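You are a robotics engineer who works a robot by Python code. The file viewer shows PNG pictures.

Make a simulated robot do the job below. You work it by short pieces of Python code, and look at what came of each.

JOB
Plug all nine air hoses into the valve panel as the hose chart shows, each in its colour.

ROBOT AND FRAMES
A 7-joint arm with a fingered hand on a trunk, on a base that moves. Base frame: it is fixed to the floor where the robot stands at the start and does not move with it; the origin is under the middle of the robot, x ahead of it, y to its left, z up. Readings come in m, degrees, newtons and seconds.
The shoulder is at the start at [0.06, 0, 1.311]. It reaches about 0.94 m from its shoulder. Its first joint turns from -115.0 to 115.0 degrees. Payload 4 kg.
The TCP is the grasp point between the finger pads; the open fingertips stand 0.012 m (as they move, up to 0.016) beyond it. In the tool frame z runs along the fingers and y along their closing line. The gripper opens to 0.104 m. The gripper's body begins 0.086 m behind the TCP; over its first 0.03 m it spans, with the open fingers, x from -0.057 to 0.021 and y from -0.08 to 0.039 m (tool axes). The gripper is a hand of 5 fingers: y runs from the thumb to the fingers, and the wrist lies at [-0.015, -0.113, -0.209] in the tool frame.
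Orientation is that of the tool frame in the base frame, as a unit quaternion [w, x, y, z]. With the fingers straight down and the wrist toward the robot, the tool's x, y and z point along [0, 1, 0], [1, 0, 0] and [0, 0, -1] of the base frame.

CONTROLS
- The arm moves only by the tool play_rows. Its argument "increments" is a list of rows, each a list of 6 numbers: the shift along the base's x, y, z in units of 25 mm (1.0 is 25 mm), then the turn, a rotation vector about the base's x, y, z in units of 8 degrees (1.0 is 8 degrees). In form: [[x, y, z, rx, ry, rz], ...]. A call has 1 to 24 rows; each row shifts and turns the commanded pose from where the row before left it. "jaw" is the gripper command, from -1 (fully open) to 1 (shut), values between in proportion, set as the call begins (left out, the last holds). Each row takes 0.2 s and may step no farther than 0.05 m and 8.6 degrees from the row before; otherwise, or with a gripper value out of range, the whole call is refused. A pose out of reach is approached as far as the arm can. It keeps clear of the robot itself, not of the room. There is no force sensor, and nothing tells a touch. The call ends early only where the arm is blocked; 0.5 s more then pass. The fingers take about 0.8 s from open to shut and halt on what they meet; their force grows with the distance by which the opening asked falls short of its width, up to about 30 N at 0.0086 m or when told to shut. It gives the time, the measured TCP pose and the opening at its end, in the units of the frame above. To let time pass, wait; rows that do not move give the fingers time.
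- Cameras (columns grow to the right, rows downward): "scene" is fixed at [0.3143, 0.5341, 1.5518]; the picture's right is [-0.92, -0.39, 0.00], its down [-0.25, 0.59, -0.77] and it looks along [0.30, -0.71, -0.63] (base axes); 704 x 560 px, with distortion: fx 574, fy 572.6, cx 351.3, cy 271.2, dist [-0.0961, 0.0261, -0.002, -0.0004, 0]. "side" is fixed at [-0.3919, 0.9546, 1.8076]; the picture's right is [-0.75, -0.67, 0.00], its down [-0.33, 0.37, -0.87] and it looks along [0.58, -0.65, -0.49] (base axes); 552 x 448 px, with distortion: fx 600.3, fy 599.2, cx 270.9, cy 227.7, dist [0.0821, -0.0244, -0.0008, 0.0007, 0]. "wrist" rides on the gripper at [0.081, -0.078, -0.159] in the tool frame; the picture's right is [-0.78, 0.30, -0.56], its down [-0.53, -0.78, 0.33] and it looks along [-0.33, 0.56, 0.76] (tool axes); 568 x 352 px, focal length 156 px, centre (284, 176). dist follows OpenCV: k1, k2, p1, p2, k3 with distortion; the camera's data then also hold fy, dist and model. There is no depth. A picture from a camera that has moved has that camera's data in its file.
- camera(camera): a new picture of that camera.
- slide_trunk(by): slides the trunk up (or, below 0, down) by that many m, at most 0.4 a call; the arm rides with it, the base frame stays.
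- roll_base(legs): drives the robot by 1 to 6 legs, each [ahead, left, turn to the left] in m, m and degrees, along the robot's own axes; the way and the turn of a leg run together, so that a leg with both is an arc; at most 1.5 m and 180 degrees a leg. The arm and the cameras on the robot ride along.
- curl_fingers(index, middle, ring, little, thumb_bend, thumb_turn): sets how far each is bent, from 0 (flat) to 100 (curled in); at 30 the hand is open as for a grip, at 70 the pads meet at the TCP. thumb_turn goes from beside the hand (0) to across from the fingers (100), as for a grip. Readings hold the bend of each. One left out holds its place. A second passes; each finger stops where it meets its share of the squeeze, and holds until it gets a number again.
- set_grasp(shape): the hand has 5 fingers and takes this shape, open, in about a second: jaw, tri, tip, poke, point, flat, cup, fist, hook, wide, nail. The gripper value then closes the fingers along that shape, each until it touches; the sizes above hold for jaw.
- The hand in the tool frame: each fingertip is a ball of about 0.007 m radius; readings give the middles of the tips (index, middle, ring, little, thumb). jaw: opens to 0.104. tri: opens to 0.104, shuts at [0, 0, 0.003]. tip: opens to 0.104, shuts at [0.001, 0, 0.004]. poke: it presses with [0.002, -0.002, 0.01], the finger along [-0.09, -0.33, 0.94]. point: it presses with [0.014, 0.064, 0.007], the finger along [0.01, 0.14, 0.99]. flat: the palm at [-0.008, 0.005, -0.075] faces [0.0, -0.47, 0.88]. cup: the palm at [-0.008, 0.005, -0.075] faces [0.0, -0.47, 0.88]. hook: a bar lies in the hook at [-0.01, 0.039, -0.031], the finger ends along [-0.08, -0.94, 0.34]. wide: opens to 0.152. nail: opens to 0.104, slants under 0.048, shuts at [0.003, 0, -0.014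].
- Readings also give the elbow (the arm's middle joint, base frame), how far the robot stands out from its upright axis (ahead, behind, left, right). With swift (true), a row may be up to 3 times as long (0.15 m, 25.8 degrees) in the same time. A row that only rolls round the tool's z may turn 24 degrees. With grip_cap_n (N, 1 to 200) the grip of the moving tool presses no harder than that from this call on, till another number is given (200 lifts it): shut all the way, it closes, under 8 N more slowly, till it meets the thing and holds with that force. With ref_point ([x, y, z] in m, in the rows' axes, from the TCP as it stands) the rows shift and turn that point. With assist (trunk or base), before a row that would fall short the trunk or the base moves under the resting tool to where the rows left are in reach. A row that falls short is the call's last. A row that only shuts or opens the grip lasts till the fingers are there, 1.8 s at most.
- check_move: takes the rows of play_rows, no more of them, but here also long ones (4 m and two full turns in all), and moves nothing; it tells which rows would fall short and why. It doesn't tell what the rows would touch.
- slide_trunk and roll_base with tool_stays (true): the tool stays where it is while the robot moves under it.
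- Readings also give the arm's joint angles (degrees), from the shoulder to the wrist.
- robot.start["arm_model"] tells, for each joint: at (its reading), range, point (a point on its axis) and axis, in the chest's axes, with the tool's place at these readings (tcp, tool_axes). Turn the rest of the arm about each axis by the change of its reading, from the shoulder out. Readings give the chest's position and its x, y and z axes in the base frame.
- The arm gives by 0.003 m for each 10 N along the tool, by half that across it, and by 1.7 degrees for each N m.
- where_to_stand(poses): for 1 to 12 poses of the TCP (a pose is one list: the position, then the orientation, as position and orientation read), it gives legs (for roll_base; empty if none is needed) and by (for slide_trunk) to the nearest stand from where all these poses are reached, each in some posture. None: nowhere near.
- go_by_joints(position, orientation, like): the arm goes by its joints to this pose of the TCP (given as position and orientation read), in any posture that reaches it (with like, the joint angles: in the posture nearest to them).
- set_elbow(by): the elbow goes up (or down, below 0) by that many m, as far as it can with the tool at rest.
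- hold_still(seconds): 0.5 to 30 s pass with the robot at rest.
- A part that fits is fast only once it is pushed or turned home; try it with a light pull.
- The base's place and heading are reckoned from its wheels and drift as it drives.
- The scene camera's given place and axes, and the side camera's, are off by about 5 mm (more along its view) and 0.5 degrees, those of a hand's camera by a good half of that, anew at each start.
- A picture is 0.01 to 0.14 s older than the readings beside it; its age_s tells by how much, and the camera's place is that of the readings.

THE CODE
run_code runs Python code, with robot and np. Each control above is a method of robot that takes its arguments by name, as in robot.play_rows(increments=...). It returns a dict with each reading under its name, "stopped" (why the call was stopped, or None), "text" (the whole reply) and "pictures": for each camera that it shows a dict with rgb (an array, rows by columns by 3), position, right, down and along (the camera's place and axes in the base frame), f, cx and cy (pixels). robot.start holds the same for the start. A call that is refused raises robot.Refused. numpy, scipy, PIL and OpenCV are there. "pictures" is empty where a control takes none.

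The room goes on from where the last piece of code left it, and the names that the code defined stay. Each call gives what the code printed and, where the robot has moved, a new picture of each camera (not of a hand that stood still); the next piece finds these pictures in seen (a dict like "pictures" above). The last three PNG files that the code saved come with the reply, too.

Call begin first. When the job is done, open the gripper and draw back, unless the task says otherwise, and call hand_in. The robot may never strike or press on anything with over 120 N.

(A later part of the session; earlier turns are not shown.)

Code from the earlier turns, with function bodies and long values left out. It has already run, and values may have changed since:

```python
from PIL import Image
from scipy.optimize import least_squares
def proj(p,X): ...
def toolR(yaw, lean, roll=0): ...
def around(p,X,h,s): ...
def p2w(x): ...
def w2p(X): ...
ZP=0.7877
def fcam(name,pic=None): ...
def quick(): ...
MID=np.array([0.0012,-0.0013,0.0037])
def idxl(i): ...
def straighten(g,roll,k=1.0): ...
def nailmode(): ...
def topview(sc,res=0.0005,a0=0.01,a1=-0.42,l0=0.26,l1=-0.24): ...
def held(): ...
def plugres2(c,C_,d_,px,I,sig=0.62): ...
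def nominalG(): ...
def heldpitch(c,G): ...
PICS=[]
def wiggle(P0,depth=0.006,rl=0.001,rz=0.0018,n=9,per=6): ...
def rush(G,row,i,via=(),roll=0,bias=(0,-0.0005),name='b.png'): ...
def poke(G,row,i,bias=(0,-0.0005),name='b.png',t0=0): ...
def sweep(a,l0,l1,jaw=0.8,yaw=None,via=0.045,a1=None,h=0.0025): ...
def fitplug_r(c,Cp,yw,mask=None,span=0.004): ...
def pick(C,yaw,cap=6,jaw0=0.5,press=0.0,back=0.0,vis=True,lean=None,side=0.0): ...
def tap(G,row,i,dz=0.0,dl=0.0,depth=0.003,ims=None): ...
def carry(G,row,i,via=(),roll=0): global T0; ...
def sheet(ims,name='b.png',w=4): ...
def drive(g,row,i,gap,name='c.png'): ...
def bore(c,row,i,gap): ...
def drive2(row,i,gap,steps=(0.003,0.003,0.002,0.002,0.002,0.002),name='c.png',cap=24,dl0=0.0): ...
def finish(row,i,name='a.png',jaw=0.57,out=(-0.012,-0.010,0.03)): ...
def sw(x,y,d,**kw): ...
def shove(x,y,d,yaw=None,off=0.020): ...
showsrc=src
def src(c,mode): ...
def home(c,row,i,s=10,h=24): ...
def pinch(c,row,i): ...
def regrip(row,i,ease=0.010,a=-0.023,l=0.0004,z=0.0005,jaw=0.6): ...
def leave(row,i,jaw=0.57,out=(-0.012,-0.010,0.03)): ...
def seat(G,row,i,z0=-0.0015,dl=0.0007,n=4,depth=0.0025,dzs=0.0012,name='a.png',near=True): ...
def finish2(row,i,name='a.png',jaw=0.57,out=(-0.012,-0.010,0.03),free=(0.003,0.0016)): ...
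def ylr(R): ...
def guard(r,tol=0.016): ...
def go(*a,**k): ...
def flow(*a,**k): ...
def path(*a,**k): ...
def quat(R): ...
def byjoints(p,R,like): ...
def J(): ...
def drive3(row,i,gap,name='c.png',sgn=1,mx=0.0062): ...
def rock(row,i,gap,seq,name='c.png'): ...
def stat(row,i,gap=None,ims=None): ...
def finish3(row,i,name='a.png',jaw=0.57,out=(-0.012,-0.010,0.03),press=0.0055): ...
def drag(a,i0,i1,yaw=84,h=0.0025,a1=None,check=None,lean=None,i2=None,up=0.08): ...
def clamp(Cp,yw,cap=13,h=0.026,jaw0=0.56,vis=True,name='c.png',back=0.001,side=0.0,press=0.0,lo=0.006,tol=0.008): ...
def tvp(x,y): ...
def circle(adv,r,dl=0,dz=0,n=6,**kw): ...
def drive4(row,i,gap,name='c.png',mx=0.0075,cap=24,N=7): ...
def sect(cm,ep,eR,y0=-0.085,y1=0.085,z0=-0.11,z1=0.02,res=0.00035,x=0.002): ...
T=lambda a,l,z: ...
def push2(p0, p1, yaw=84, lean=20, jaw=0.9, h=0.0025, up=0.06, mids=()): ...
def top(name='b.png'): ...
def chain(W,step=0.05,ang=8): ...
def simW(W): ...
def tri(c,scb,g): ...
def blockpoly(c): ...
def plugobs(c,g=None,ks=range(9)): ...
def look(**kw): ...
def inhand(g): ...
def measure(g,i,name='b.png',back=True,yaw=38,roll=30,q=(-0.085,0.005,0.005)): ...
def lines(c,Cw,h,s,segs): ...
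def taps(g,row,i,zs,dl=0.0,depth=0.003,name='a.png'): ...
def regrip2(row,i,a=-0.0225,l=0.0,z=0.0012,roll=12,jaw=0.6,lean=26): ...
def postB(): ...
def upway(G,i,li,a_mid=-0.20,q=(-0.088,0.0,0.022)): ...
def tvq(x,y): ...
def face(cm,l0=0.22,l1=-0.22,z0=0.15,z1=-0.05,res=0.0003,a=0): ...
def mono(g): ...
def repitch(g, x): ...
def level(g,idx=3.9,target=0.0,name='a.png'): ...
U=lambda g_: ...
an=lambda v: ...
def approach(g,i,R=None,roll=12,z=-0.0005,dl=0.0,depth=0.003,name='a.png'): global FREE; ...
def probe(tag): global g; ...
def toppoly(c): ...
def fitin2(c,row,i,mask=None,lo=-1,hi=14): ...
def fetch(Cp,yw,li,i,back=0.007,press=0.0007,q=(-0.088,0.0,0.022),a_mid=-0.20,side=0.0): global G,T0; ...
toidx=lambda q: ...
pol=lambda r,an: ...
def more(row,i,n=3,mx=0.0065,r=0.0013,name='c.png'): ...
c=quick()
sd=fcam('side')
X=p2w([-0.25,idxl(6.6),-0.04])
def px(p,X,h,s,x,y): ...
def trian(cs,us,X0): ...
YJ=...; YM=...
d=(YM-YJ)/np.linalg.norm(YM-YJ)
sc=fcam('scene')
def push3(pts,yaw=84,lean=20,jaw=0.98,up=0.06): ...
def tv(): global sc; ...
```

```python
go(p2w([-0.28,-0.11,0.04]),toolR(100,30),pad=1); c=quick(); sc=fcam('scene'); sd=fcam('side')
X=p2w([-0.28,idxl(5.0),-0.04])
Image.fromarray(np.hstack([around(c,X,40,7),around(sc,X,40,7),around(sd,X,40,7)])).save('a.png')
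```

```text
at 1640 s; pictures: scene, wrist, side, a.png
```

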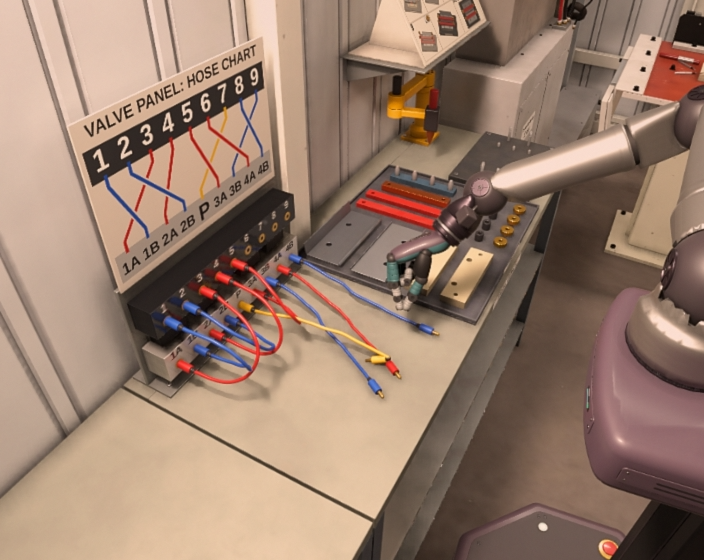

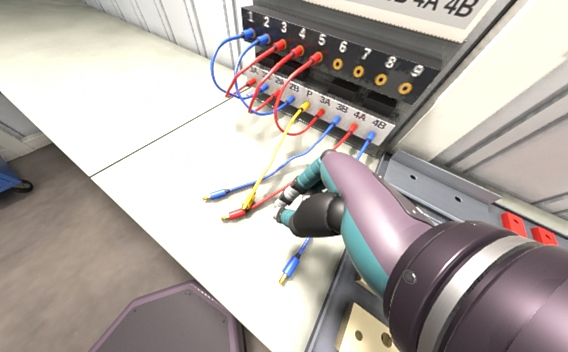

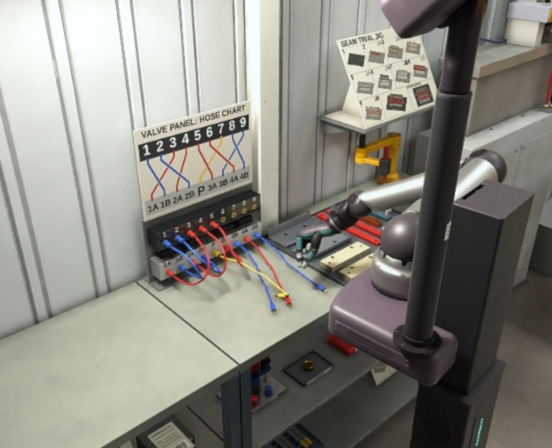

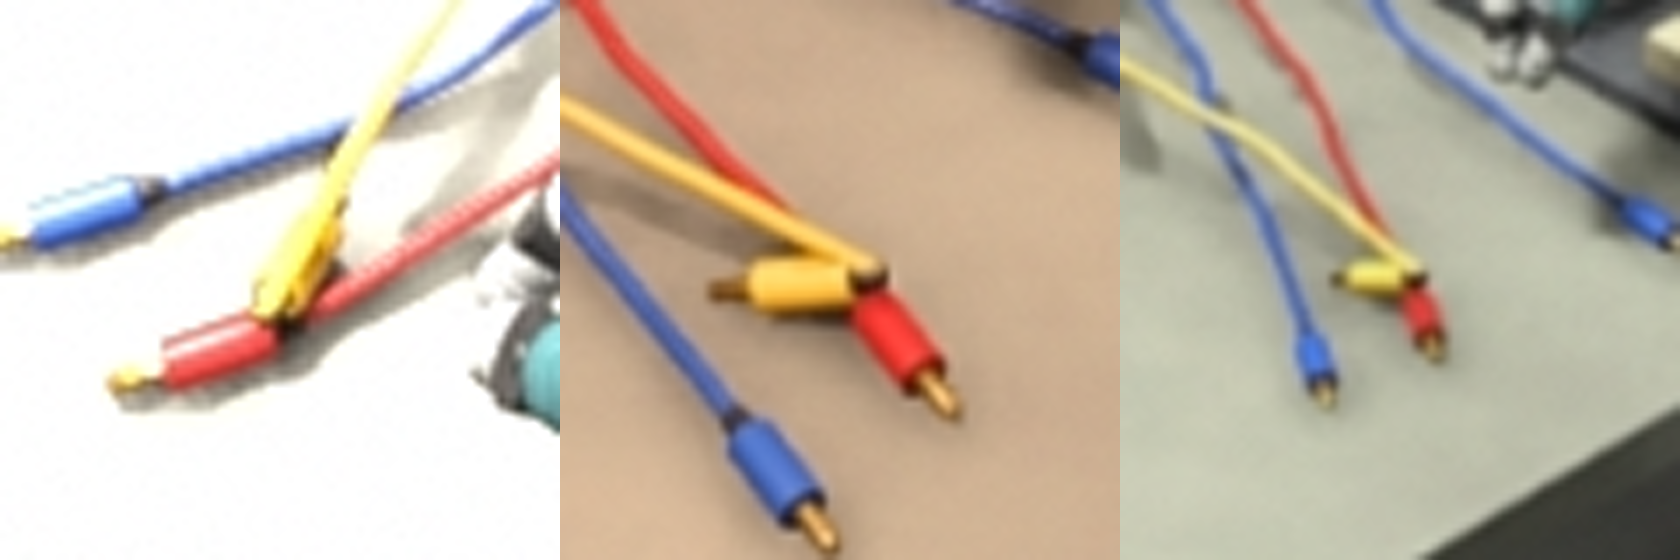

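```python
push3([(-0.205,5.78,0.001),(-0.215,6.5,0.001),(-0.245,6.45,0.001),(-0.272,6.1,0.001)],lean=20)
tv()
```

```text
at 1654 s; pictures: scene, wrist, side, b.png
```

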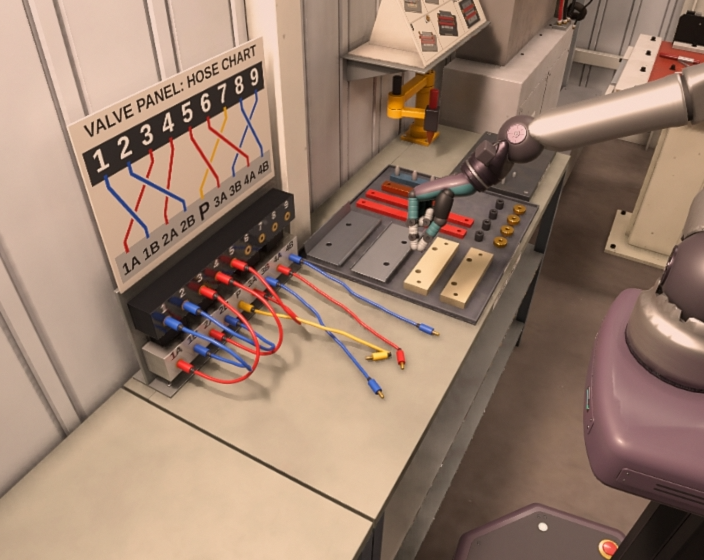

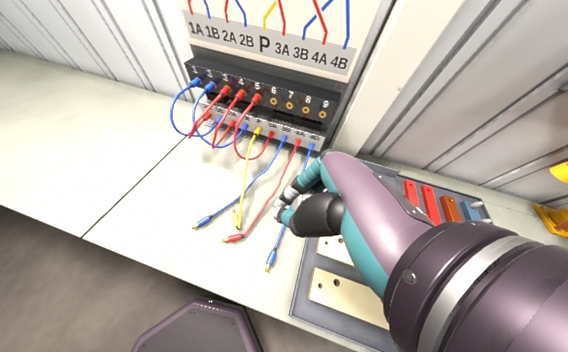

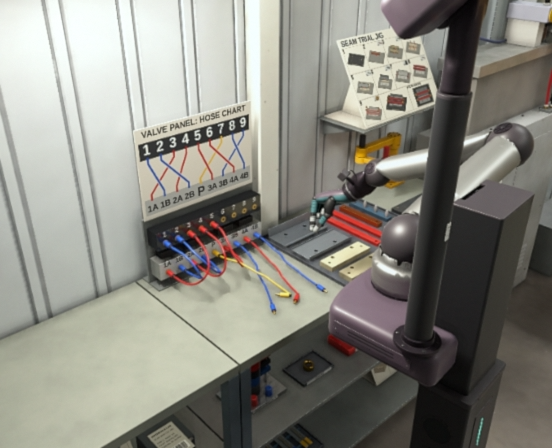

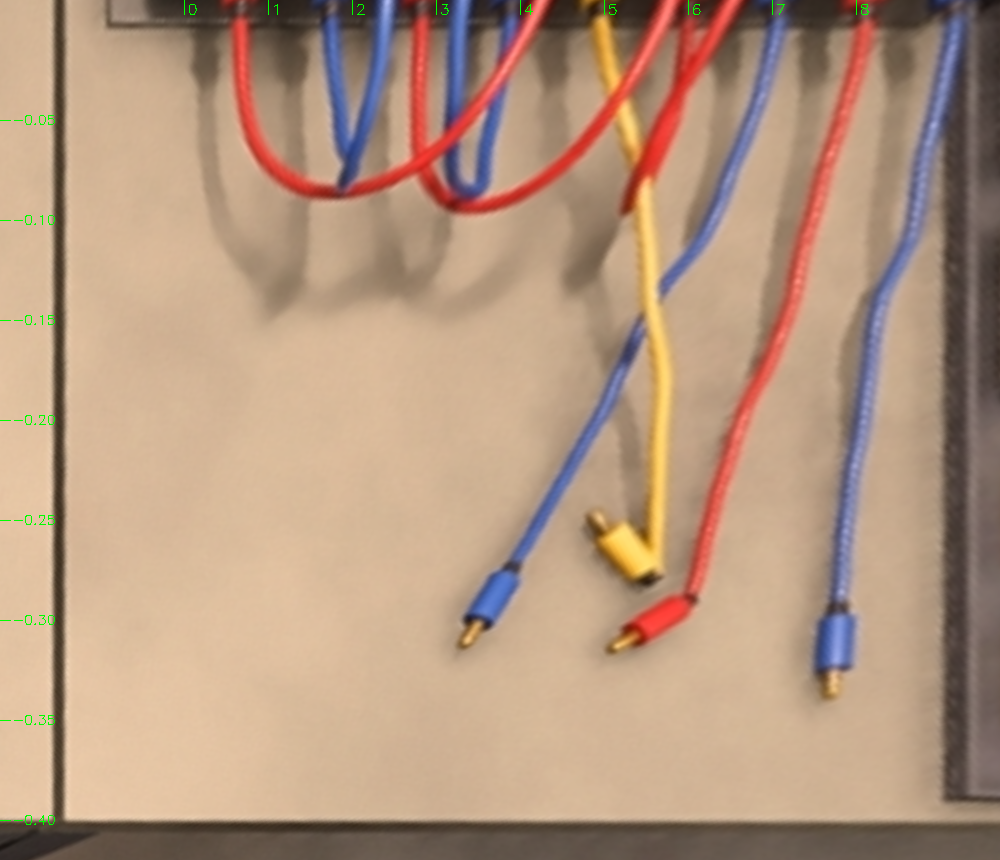

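```python
push3([(-0.245,5.97,0.001),(-0.255,6.4,0.001),(-0.277,6.5,0.001),(-0.282,6.85,0.001)],lean=20)
push3([(-0.268,4.4,0.002),(-0.266,3.7,0.002),(-0.256,2.9,0.002)],lean=20)
tv()
```

```text
at 1677 s; pictures: scene, wrist, side, b.png
```

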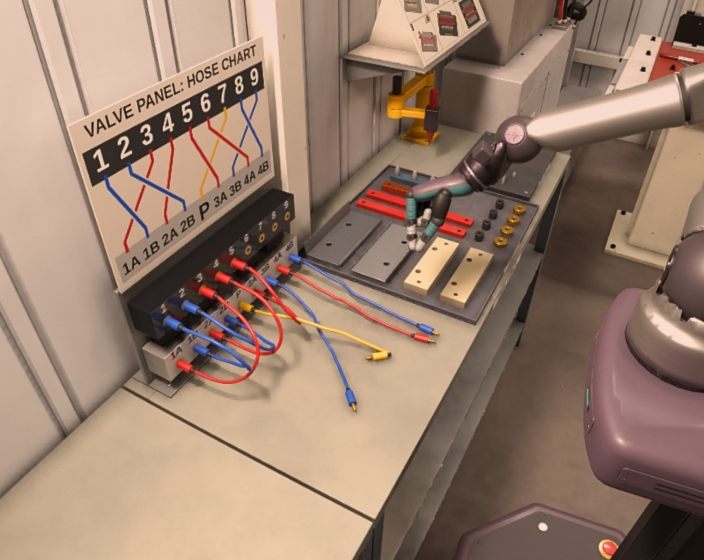

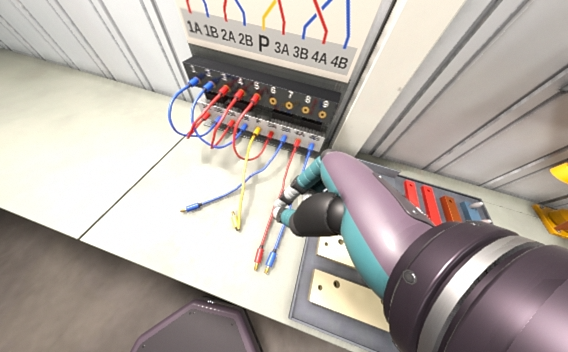

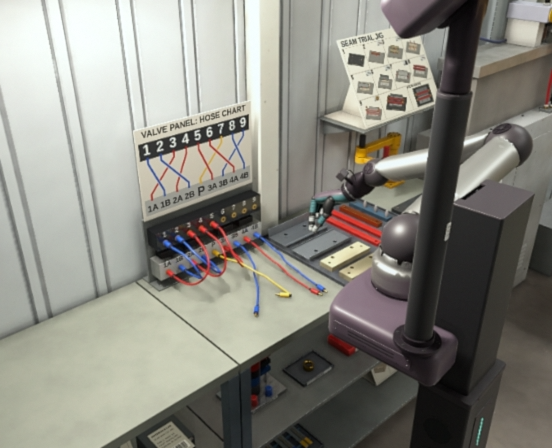

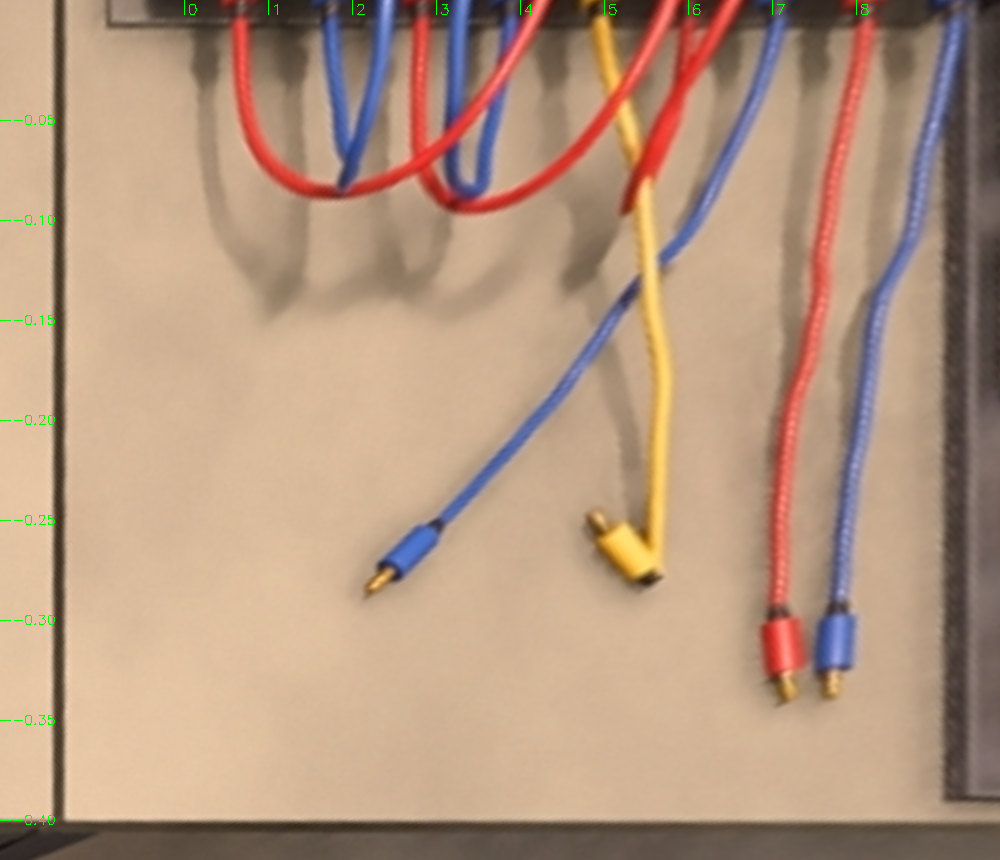

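```python
push3([(-0.215,4.85,0.004),(-0.225,5.4,0.004),(-0.245,5.85,0.003),(-0.255,6.1,0.002)],lean=16)
tv()
```

```text
at 1691 s; pictures: scene, wrist, side, b.png
```

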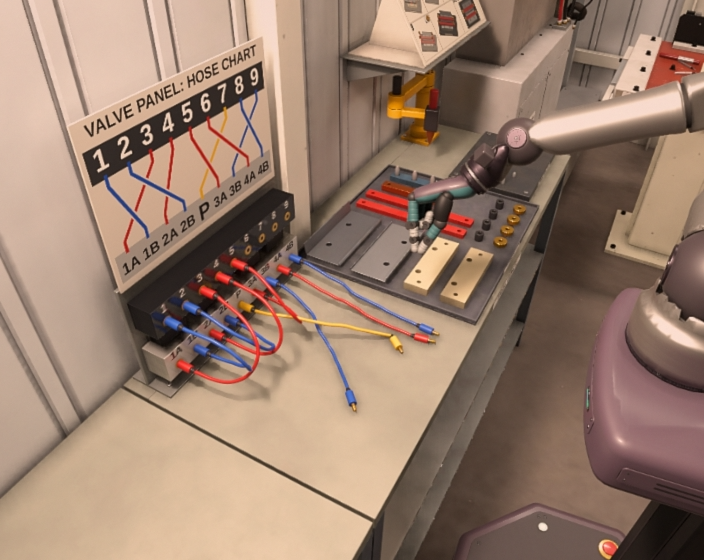

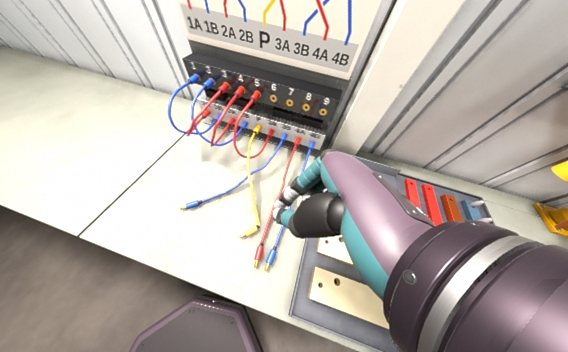

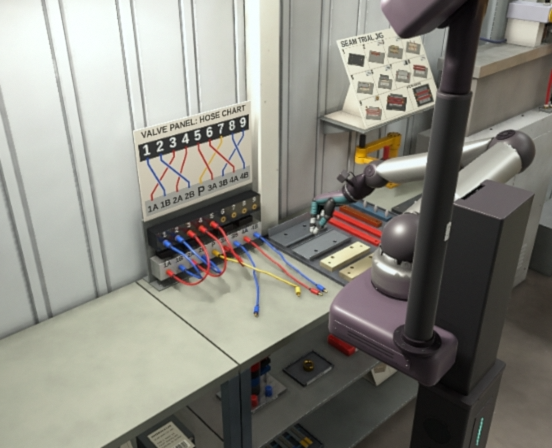

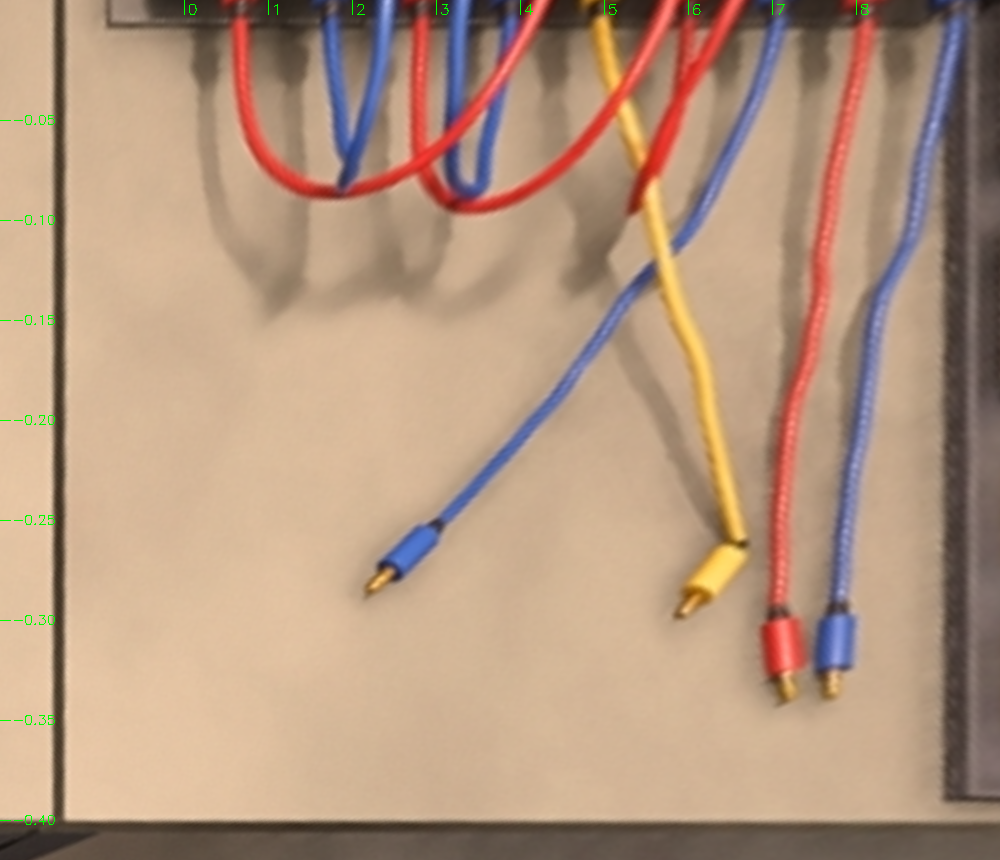

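```python
push3([(-0.266,6.87,0.003),(-0.272,6.2,0.002),(-0.281,5.4,0.002),(-0.284,4.7,0.002)],lean=18)
tv()
```

```text
at 1706 s; pictures: scene, wrist, side, b.png
```

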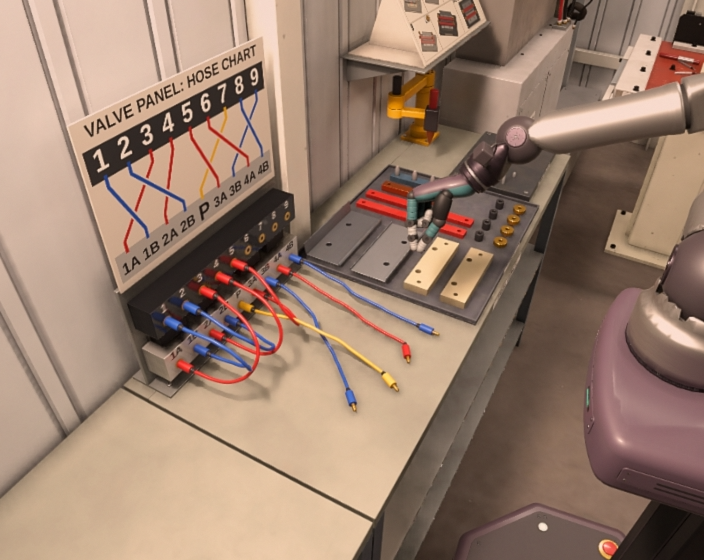

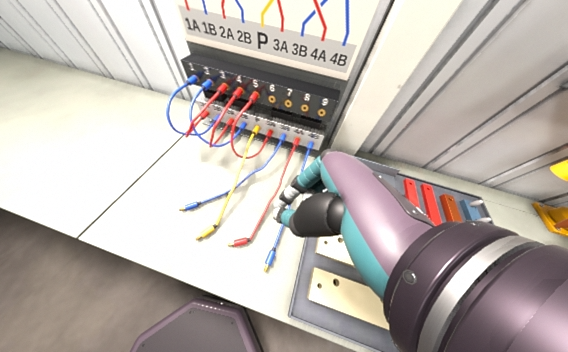

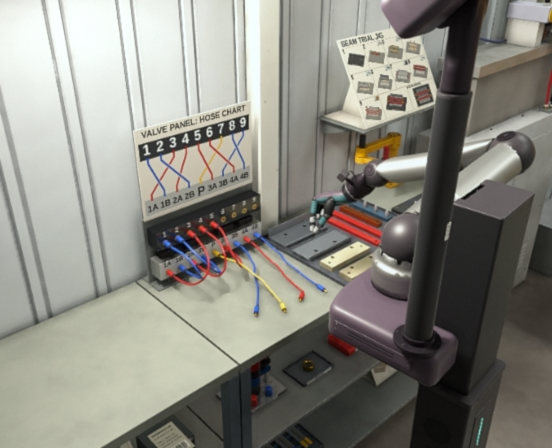

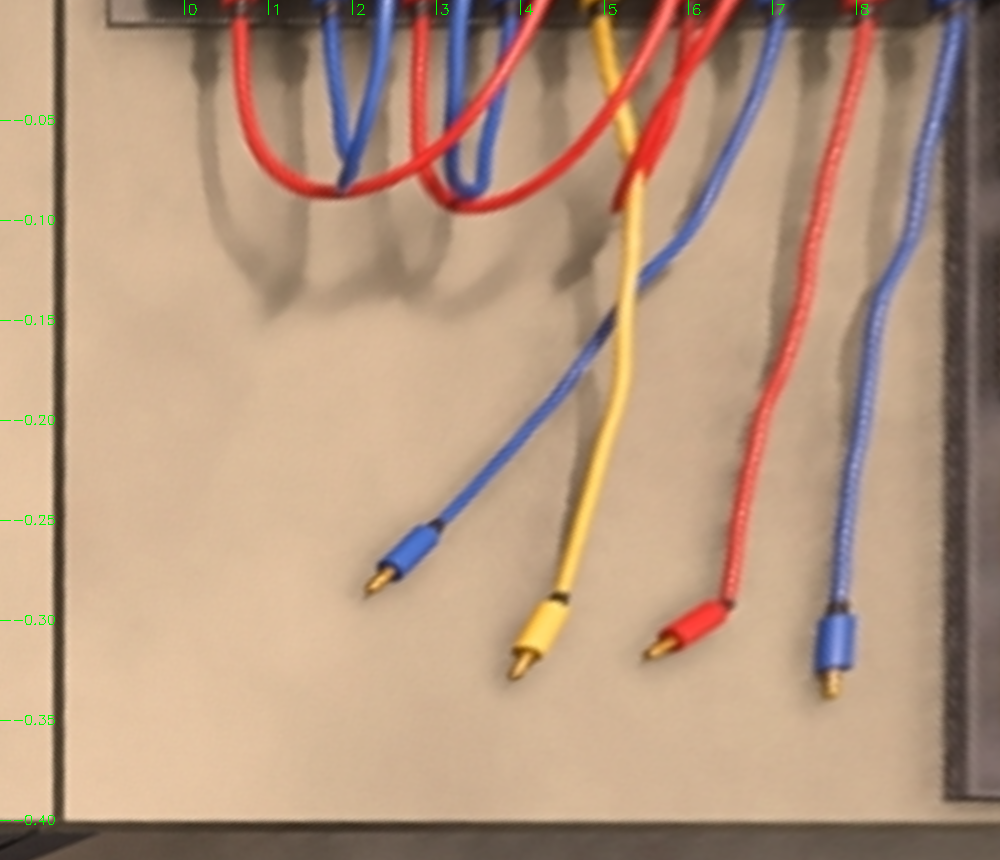

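```python
push3([(-0.283,6.95,0.003),(-0.281,6.3,0.002)],lean=20)
tv(); print(toidx)
showsrc('toidx')
```

```text
<function <lambda> at 0x7f65c52c0220>
toidx=lambda q:(q[0],4-q[1]/0.042)
at 1717 s; pictures: scene, wrist, side, b.png
```

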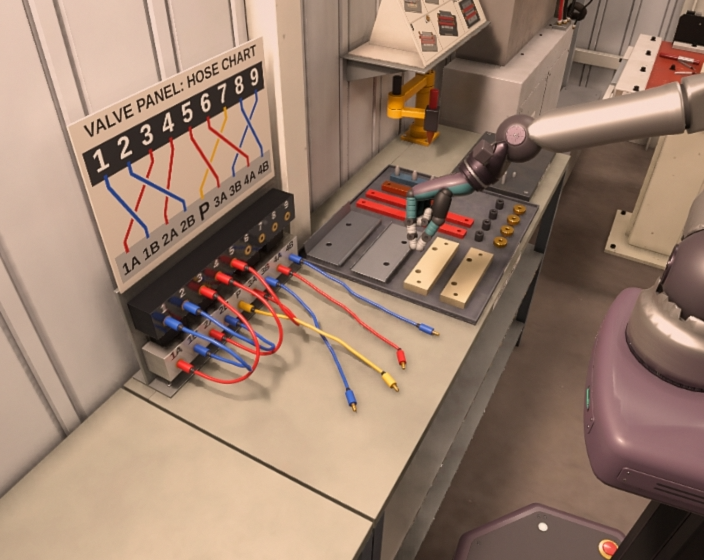

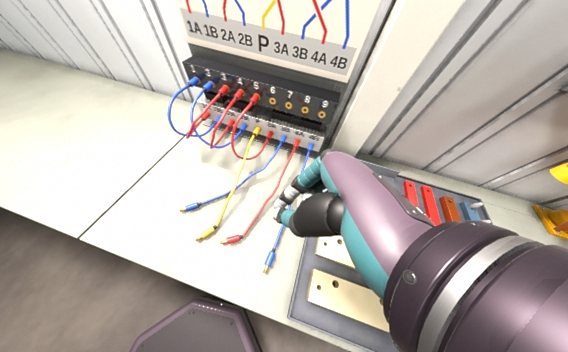

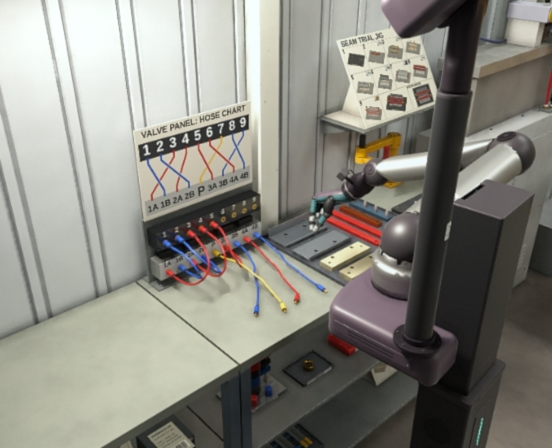

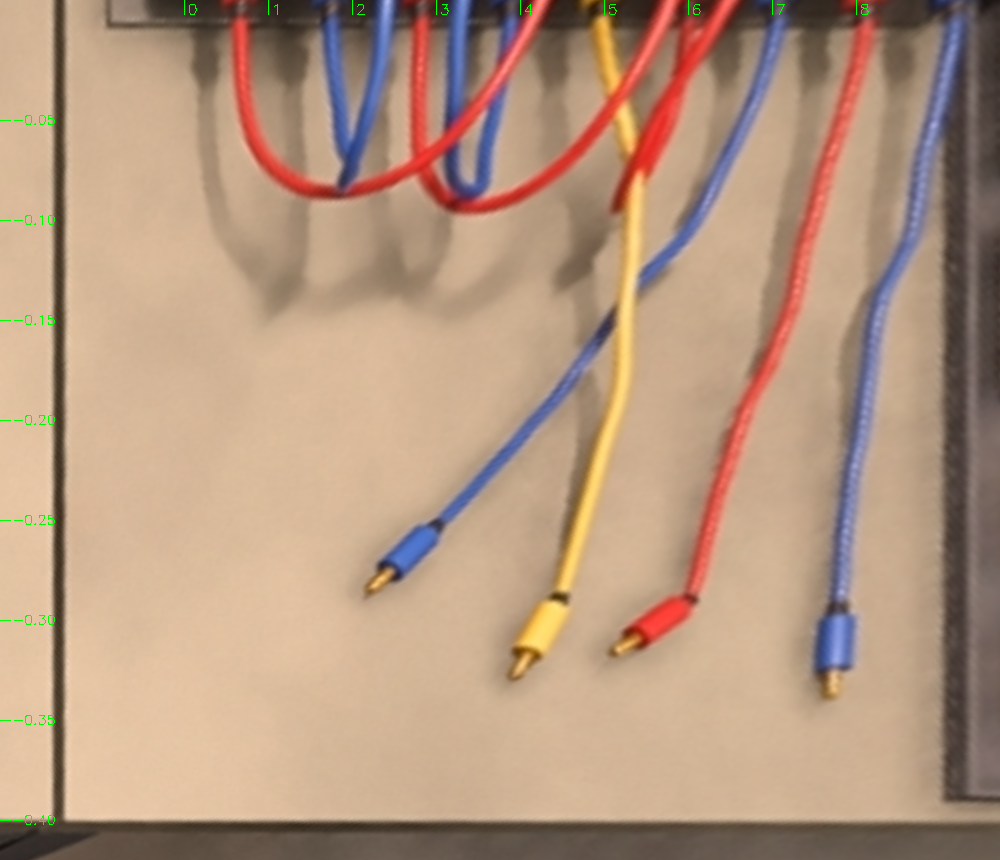

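```python
Jn=np.array([-0.2895,idxl(6.05)]); dv=np.array([1,0])
push2(pol(0.036,84),pol(0.036,152),yaw=84,lean=20,jaw=0.98,mids=[pol(0.036,105),pol(0.036,122),pol(0.036,138)])
tv()
```

```text
at 1729 s; pictures: scene, wrist, side, b.png
```

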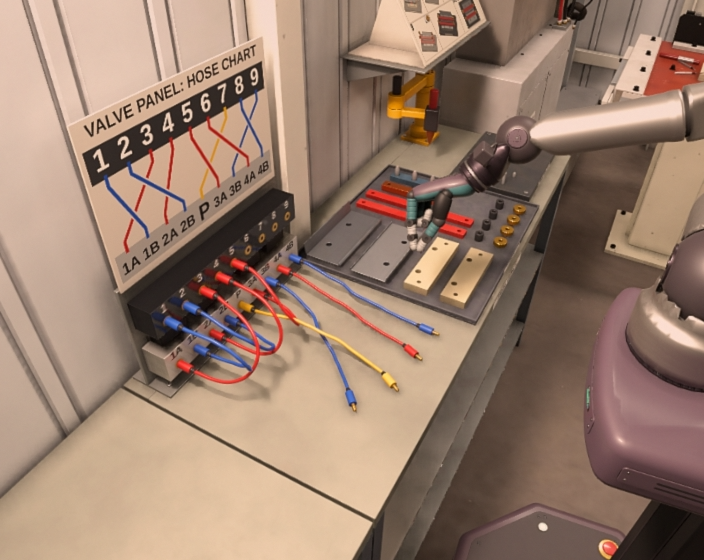

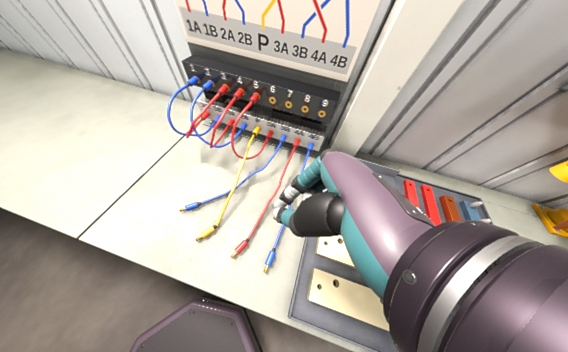

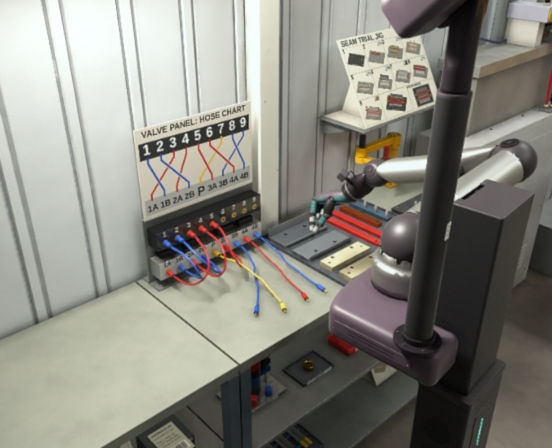

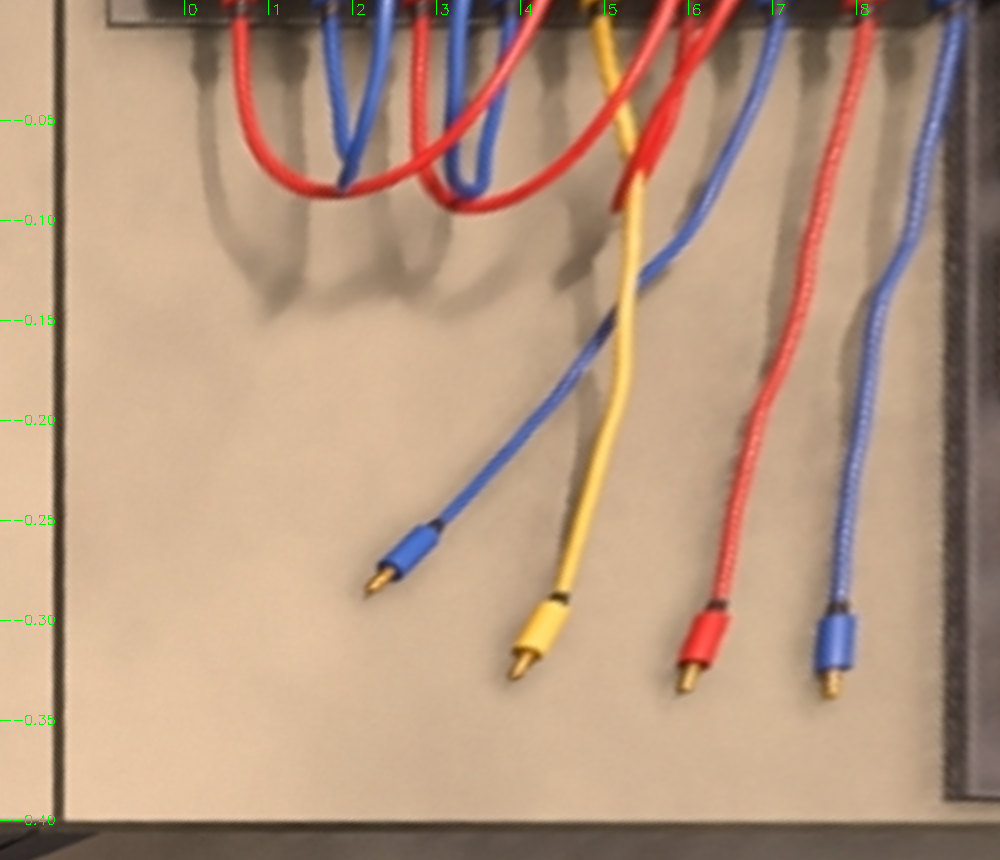

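```python
print(J())
if J()[4]>30 or J()[4]<-100: postB()
nailmode(); print(J()); g=fetch(tvq(704,639),154,7,5)
```

```text
[101.  75.  76. 111. -51.  30.   3.]
[101.  75.  76. 111. -50.  30.   3.]
[ 77.  99.  74.  85. -52.  74. -57.]
 refit [-1.6  0.9  0. ] -0.5 1.7
 low refit [-0.   0.6  0. ] 2.0 2.41
 pick err [0.4 2.1 1.8]
 at bench: mid-plug mm [ 7.6 -2.7 -0.3] cmd-est [-0.6  2.1 -0.3]
 closed [ 0.0043  0.011  -0.0134] [ 0.0028 -0.0143 -0.0164] plug-MID (f,l,u) [7.8 0.5 0.7]
 gripped sep 0.0253 fit [-0.8 -0.4  0.   3.7  0. ]
[ 46.  59.  46.  83. -47.  35.  78.]
 2view [ 0.6 -0.   0.1  3.8  7.7] in hand [-1.7  7.5] [7.7 1.1 0.8] t 5.6 sep 0.0243
 2view [ 0.1 -0.  -0.1  0.2  0.4] in hand [-1.3  7.8] [7.7 1.1 0.7] t 8.1 sep 0.0243
at 1748 s; pictures: scene, wrist, side, c.png, b.png
```

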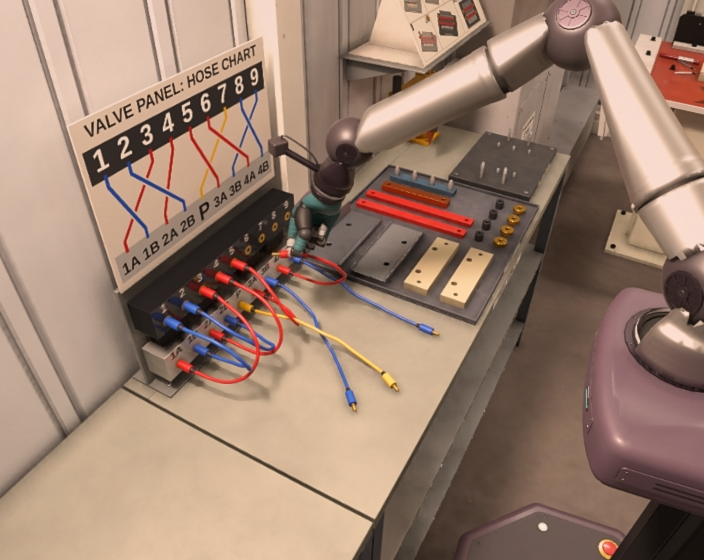

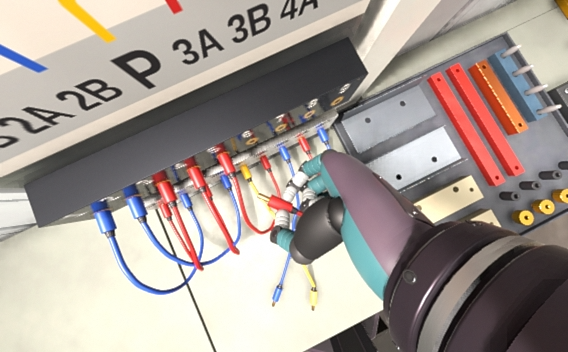

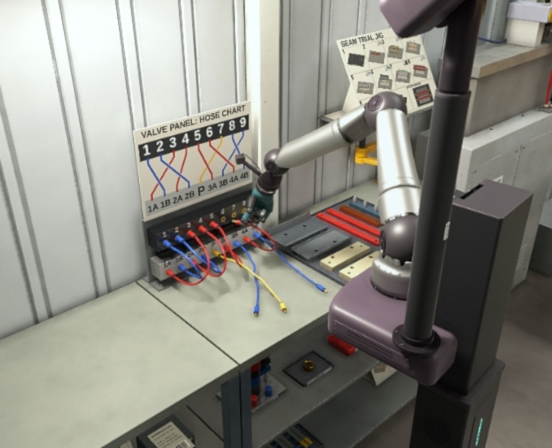

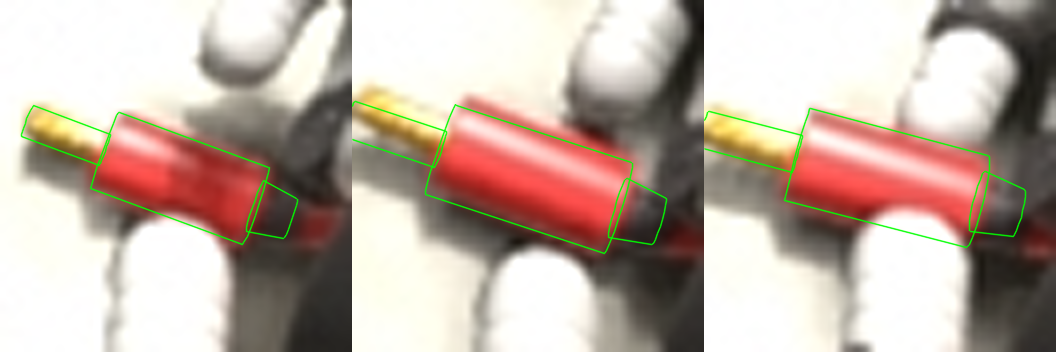

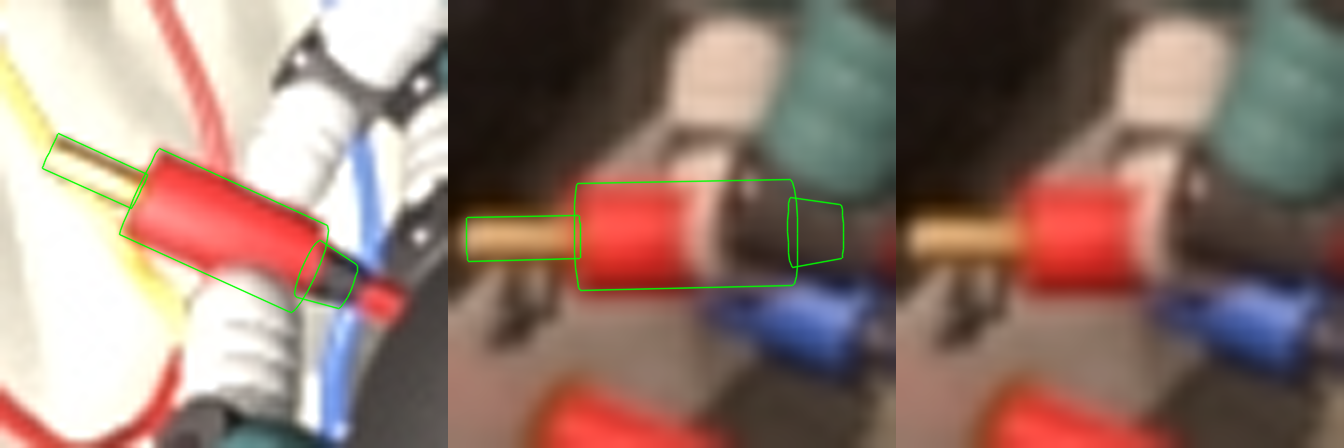

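```python
R=straighten(g,12,0.75); print(ylr(R)); g,gap=approach(g,5,R=R,z=-0.0003)
```

```text
[-5. 20. 12.]
 mono [-0.1  0.2  0.   4.3  0. ] [3.  7.8] [7.6 1.3 0.7]
before tip(a,l,z)mm [-6.2  2.9 -0.5] yaw,pitch [3.5 2.9] cmd-est [-2.4 -0.7 -0.5] gw 0.0071 n 8
near   tip(a,l,z)mm [-4.  -2.2  1.1] yaw,pitch [-0.9  2. ] cmd-est [-0.9 -0.5 -2.5] gw 0.0071 n 8
 tap [ 3.1 -1.6 -0.5] GAP [10.4 -0.4  0.7] lead [-0.1  0.7  0.7] sep 0.0243 t 13.5
at 1754 s; pictures: scene, wrist, side, a.png
```

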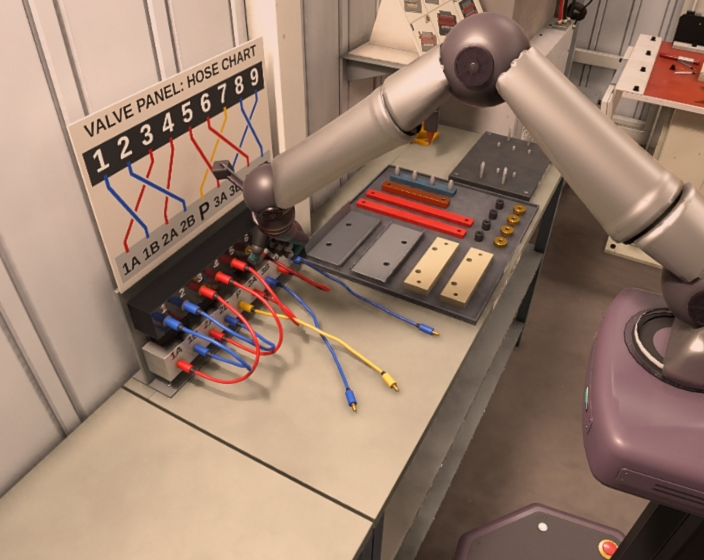

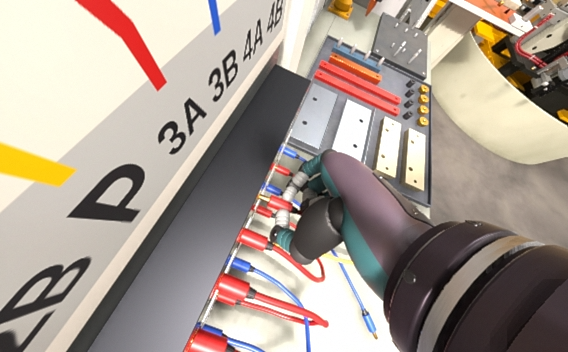

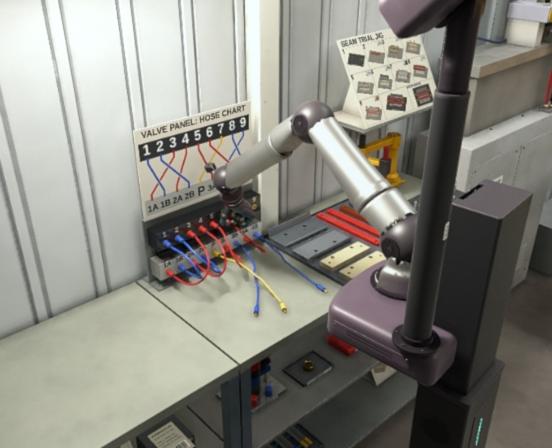

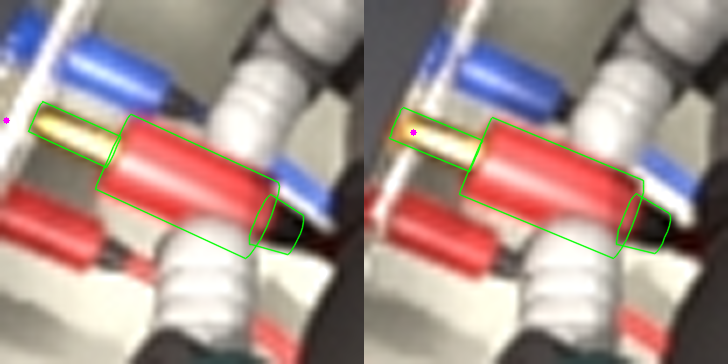

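```python
gap=drive4(1,5,gap,mx=0.007); print(gap,w2p(PICS[-1]['position']))
```

```text
gap,lat,yaw [ 8.6 -0.3  3.3] mid lat -1.5 pinch [-29.3  -3.2  -1.5] lead [ 0.3  1.1 -1.4] sep 0.0215
  gap,lat,yaw [ 6.5 -0.3  1.4] mid lat -0.8 pinch [-25.5  -2.4  -0.2] lead [ 0.   0.8 -2.7] sep 0.0217
  gap,lat,yaw [ 4.9 -0.1  0.4] mid lat -0.2 pinch [-23.7  -2.1  -2.3] lead [ 1.7  1.  -0.6] sep 0.0215
  gap,lat,yaw [ 5.2 -0.5 -0.5] mid lat -0.3 pinch [-23.5  -2.1  -2.1] lead [ 5.   1.6 -0.8] sep 0.0215
  gap,lat,yaw [ 3.9 -0.2  0.1] mid lat -0.3 pinch [-21.6  -1.7  -1.4] lead [ 4.3  1.4 -1.5] sep 0.0221
  gap,lat,yaw [ 4.6 -0.   0. ] mid lat -0.0 pinch [-21.4  -1.1  -0.5] lead [ 5.9  1.  -2.4] sep 0.0204
  gap,lat,yaw [ 4.5 -0.1  0. ] mid lat -0.2 pinch [-21.3  -1.2  -0.5] lead [ 6.   1.2 -2.4] sep 0.0204
  gap,lat,yaw [ 4.4 -0.2  0.2] mid lat -0.2 pinch [-21.1  -1.3  -0.2] lead [ 6.   1.3 -2.7] sep 0.0204
4.404676778984001 [ 0.0034 -0.0055  0.2722]
at 1767 s; pictures: scene, wrist, side, c.png
```

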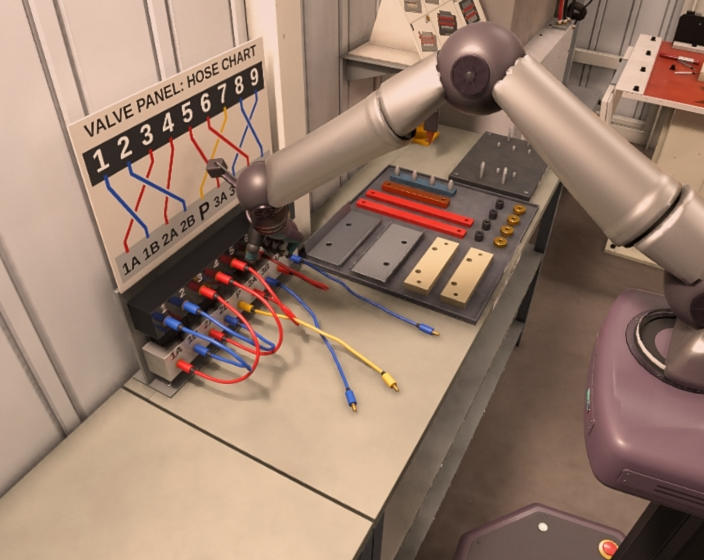

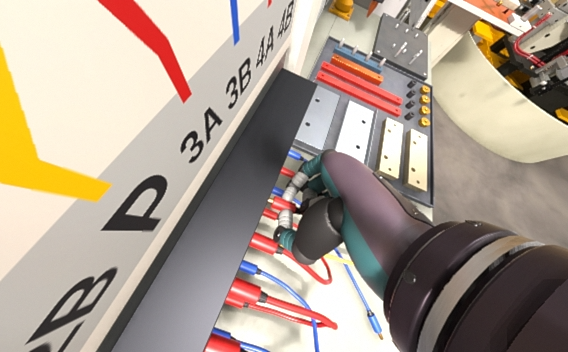

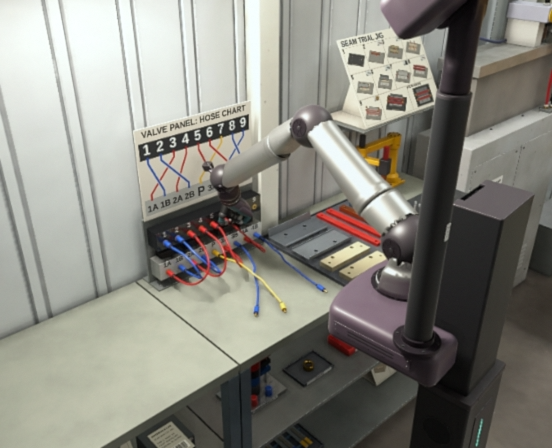

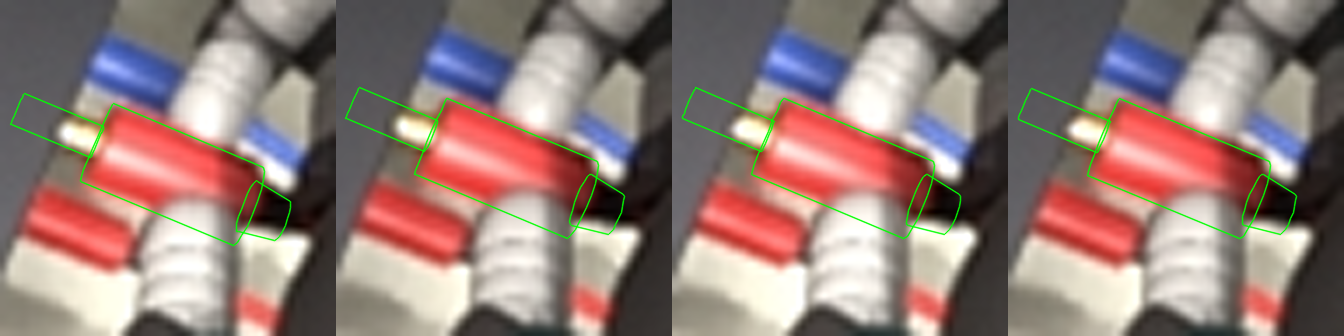

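```python
gap,FREE=regrip2(1,5,a=-0.0215,l=0.0,jaw=0.63); print(FREE)
gap=drive4(1,5,gap,mx=0.007); print(gap,w2p(PICS[-1]['position']))
```

```text
open pinch [-20.   -1.5  -1.2]
  open pinch [-22.9   0.4   1.1]
  open pinch [-21.6  -0.    1.9]
  gap,lat,yaw [ 4.9  0.2 -2.8] mid lat 1.1 pinch [-21.4  -0.7   1.8] lead [-0.1  0.6 -2.2] sep 0.0229
[ 0.0001 -0.0001 -0.0022]
  gap,lat,yaw [ 4.2 -0.3 -2.2] mid lat 0.4 pinch [-20.1  -1.2   1.3] lead [ 2.2  1.6 -1.6] sep 0.0216
  gap,lat,yaw [ 4.1 -0.4 -2.9] mid lat 0.4 pinch [-19.1  -1.    1.1] lead [ 4.6  2.  -1.5] sep 0.0233
  gap,lat,yaw [-2.5  0.2 -2.7] mid lat 0.7 pinch [-13.3  -0.5   1.4] lead [ 1.3  1.9 -1.8] sep 0.0227
-2.463155114843652 [-0.0035 -0.0056  0.2755]
at 1778 s; pictures: scene, wrist, side, b.png, c.png
```

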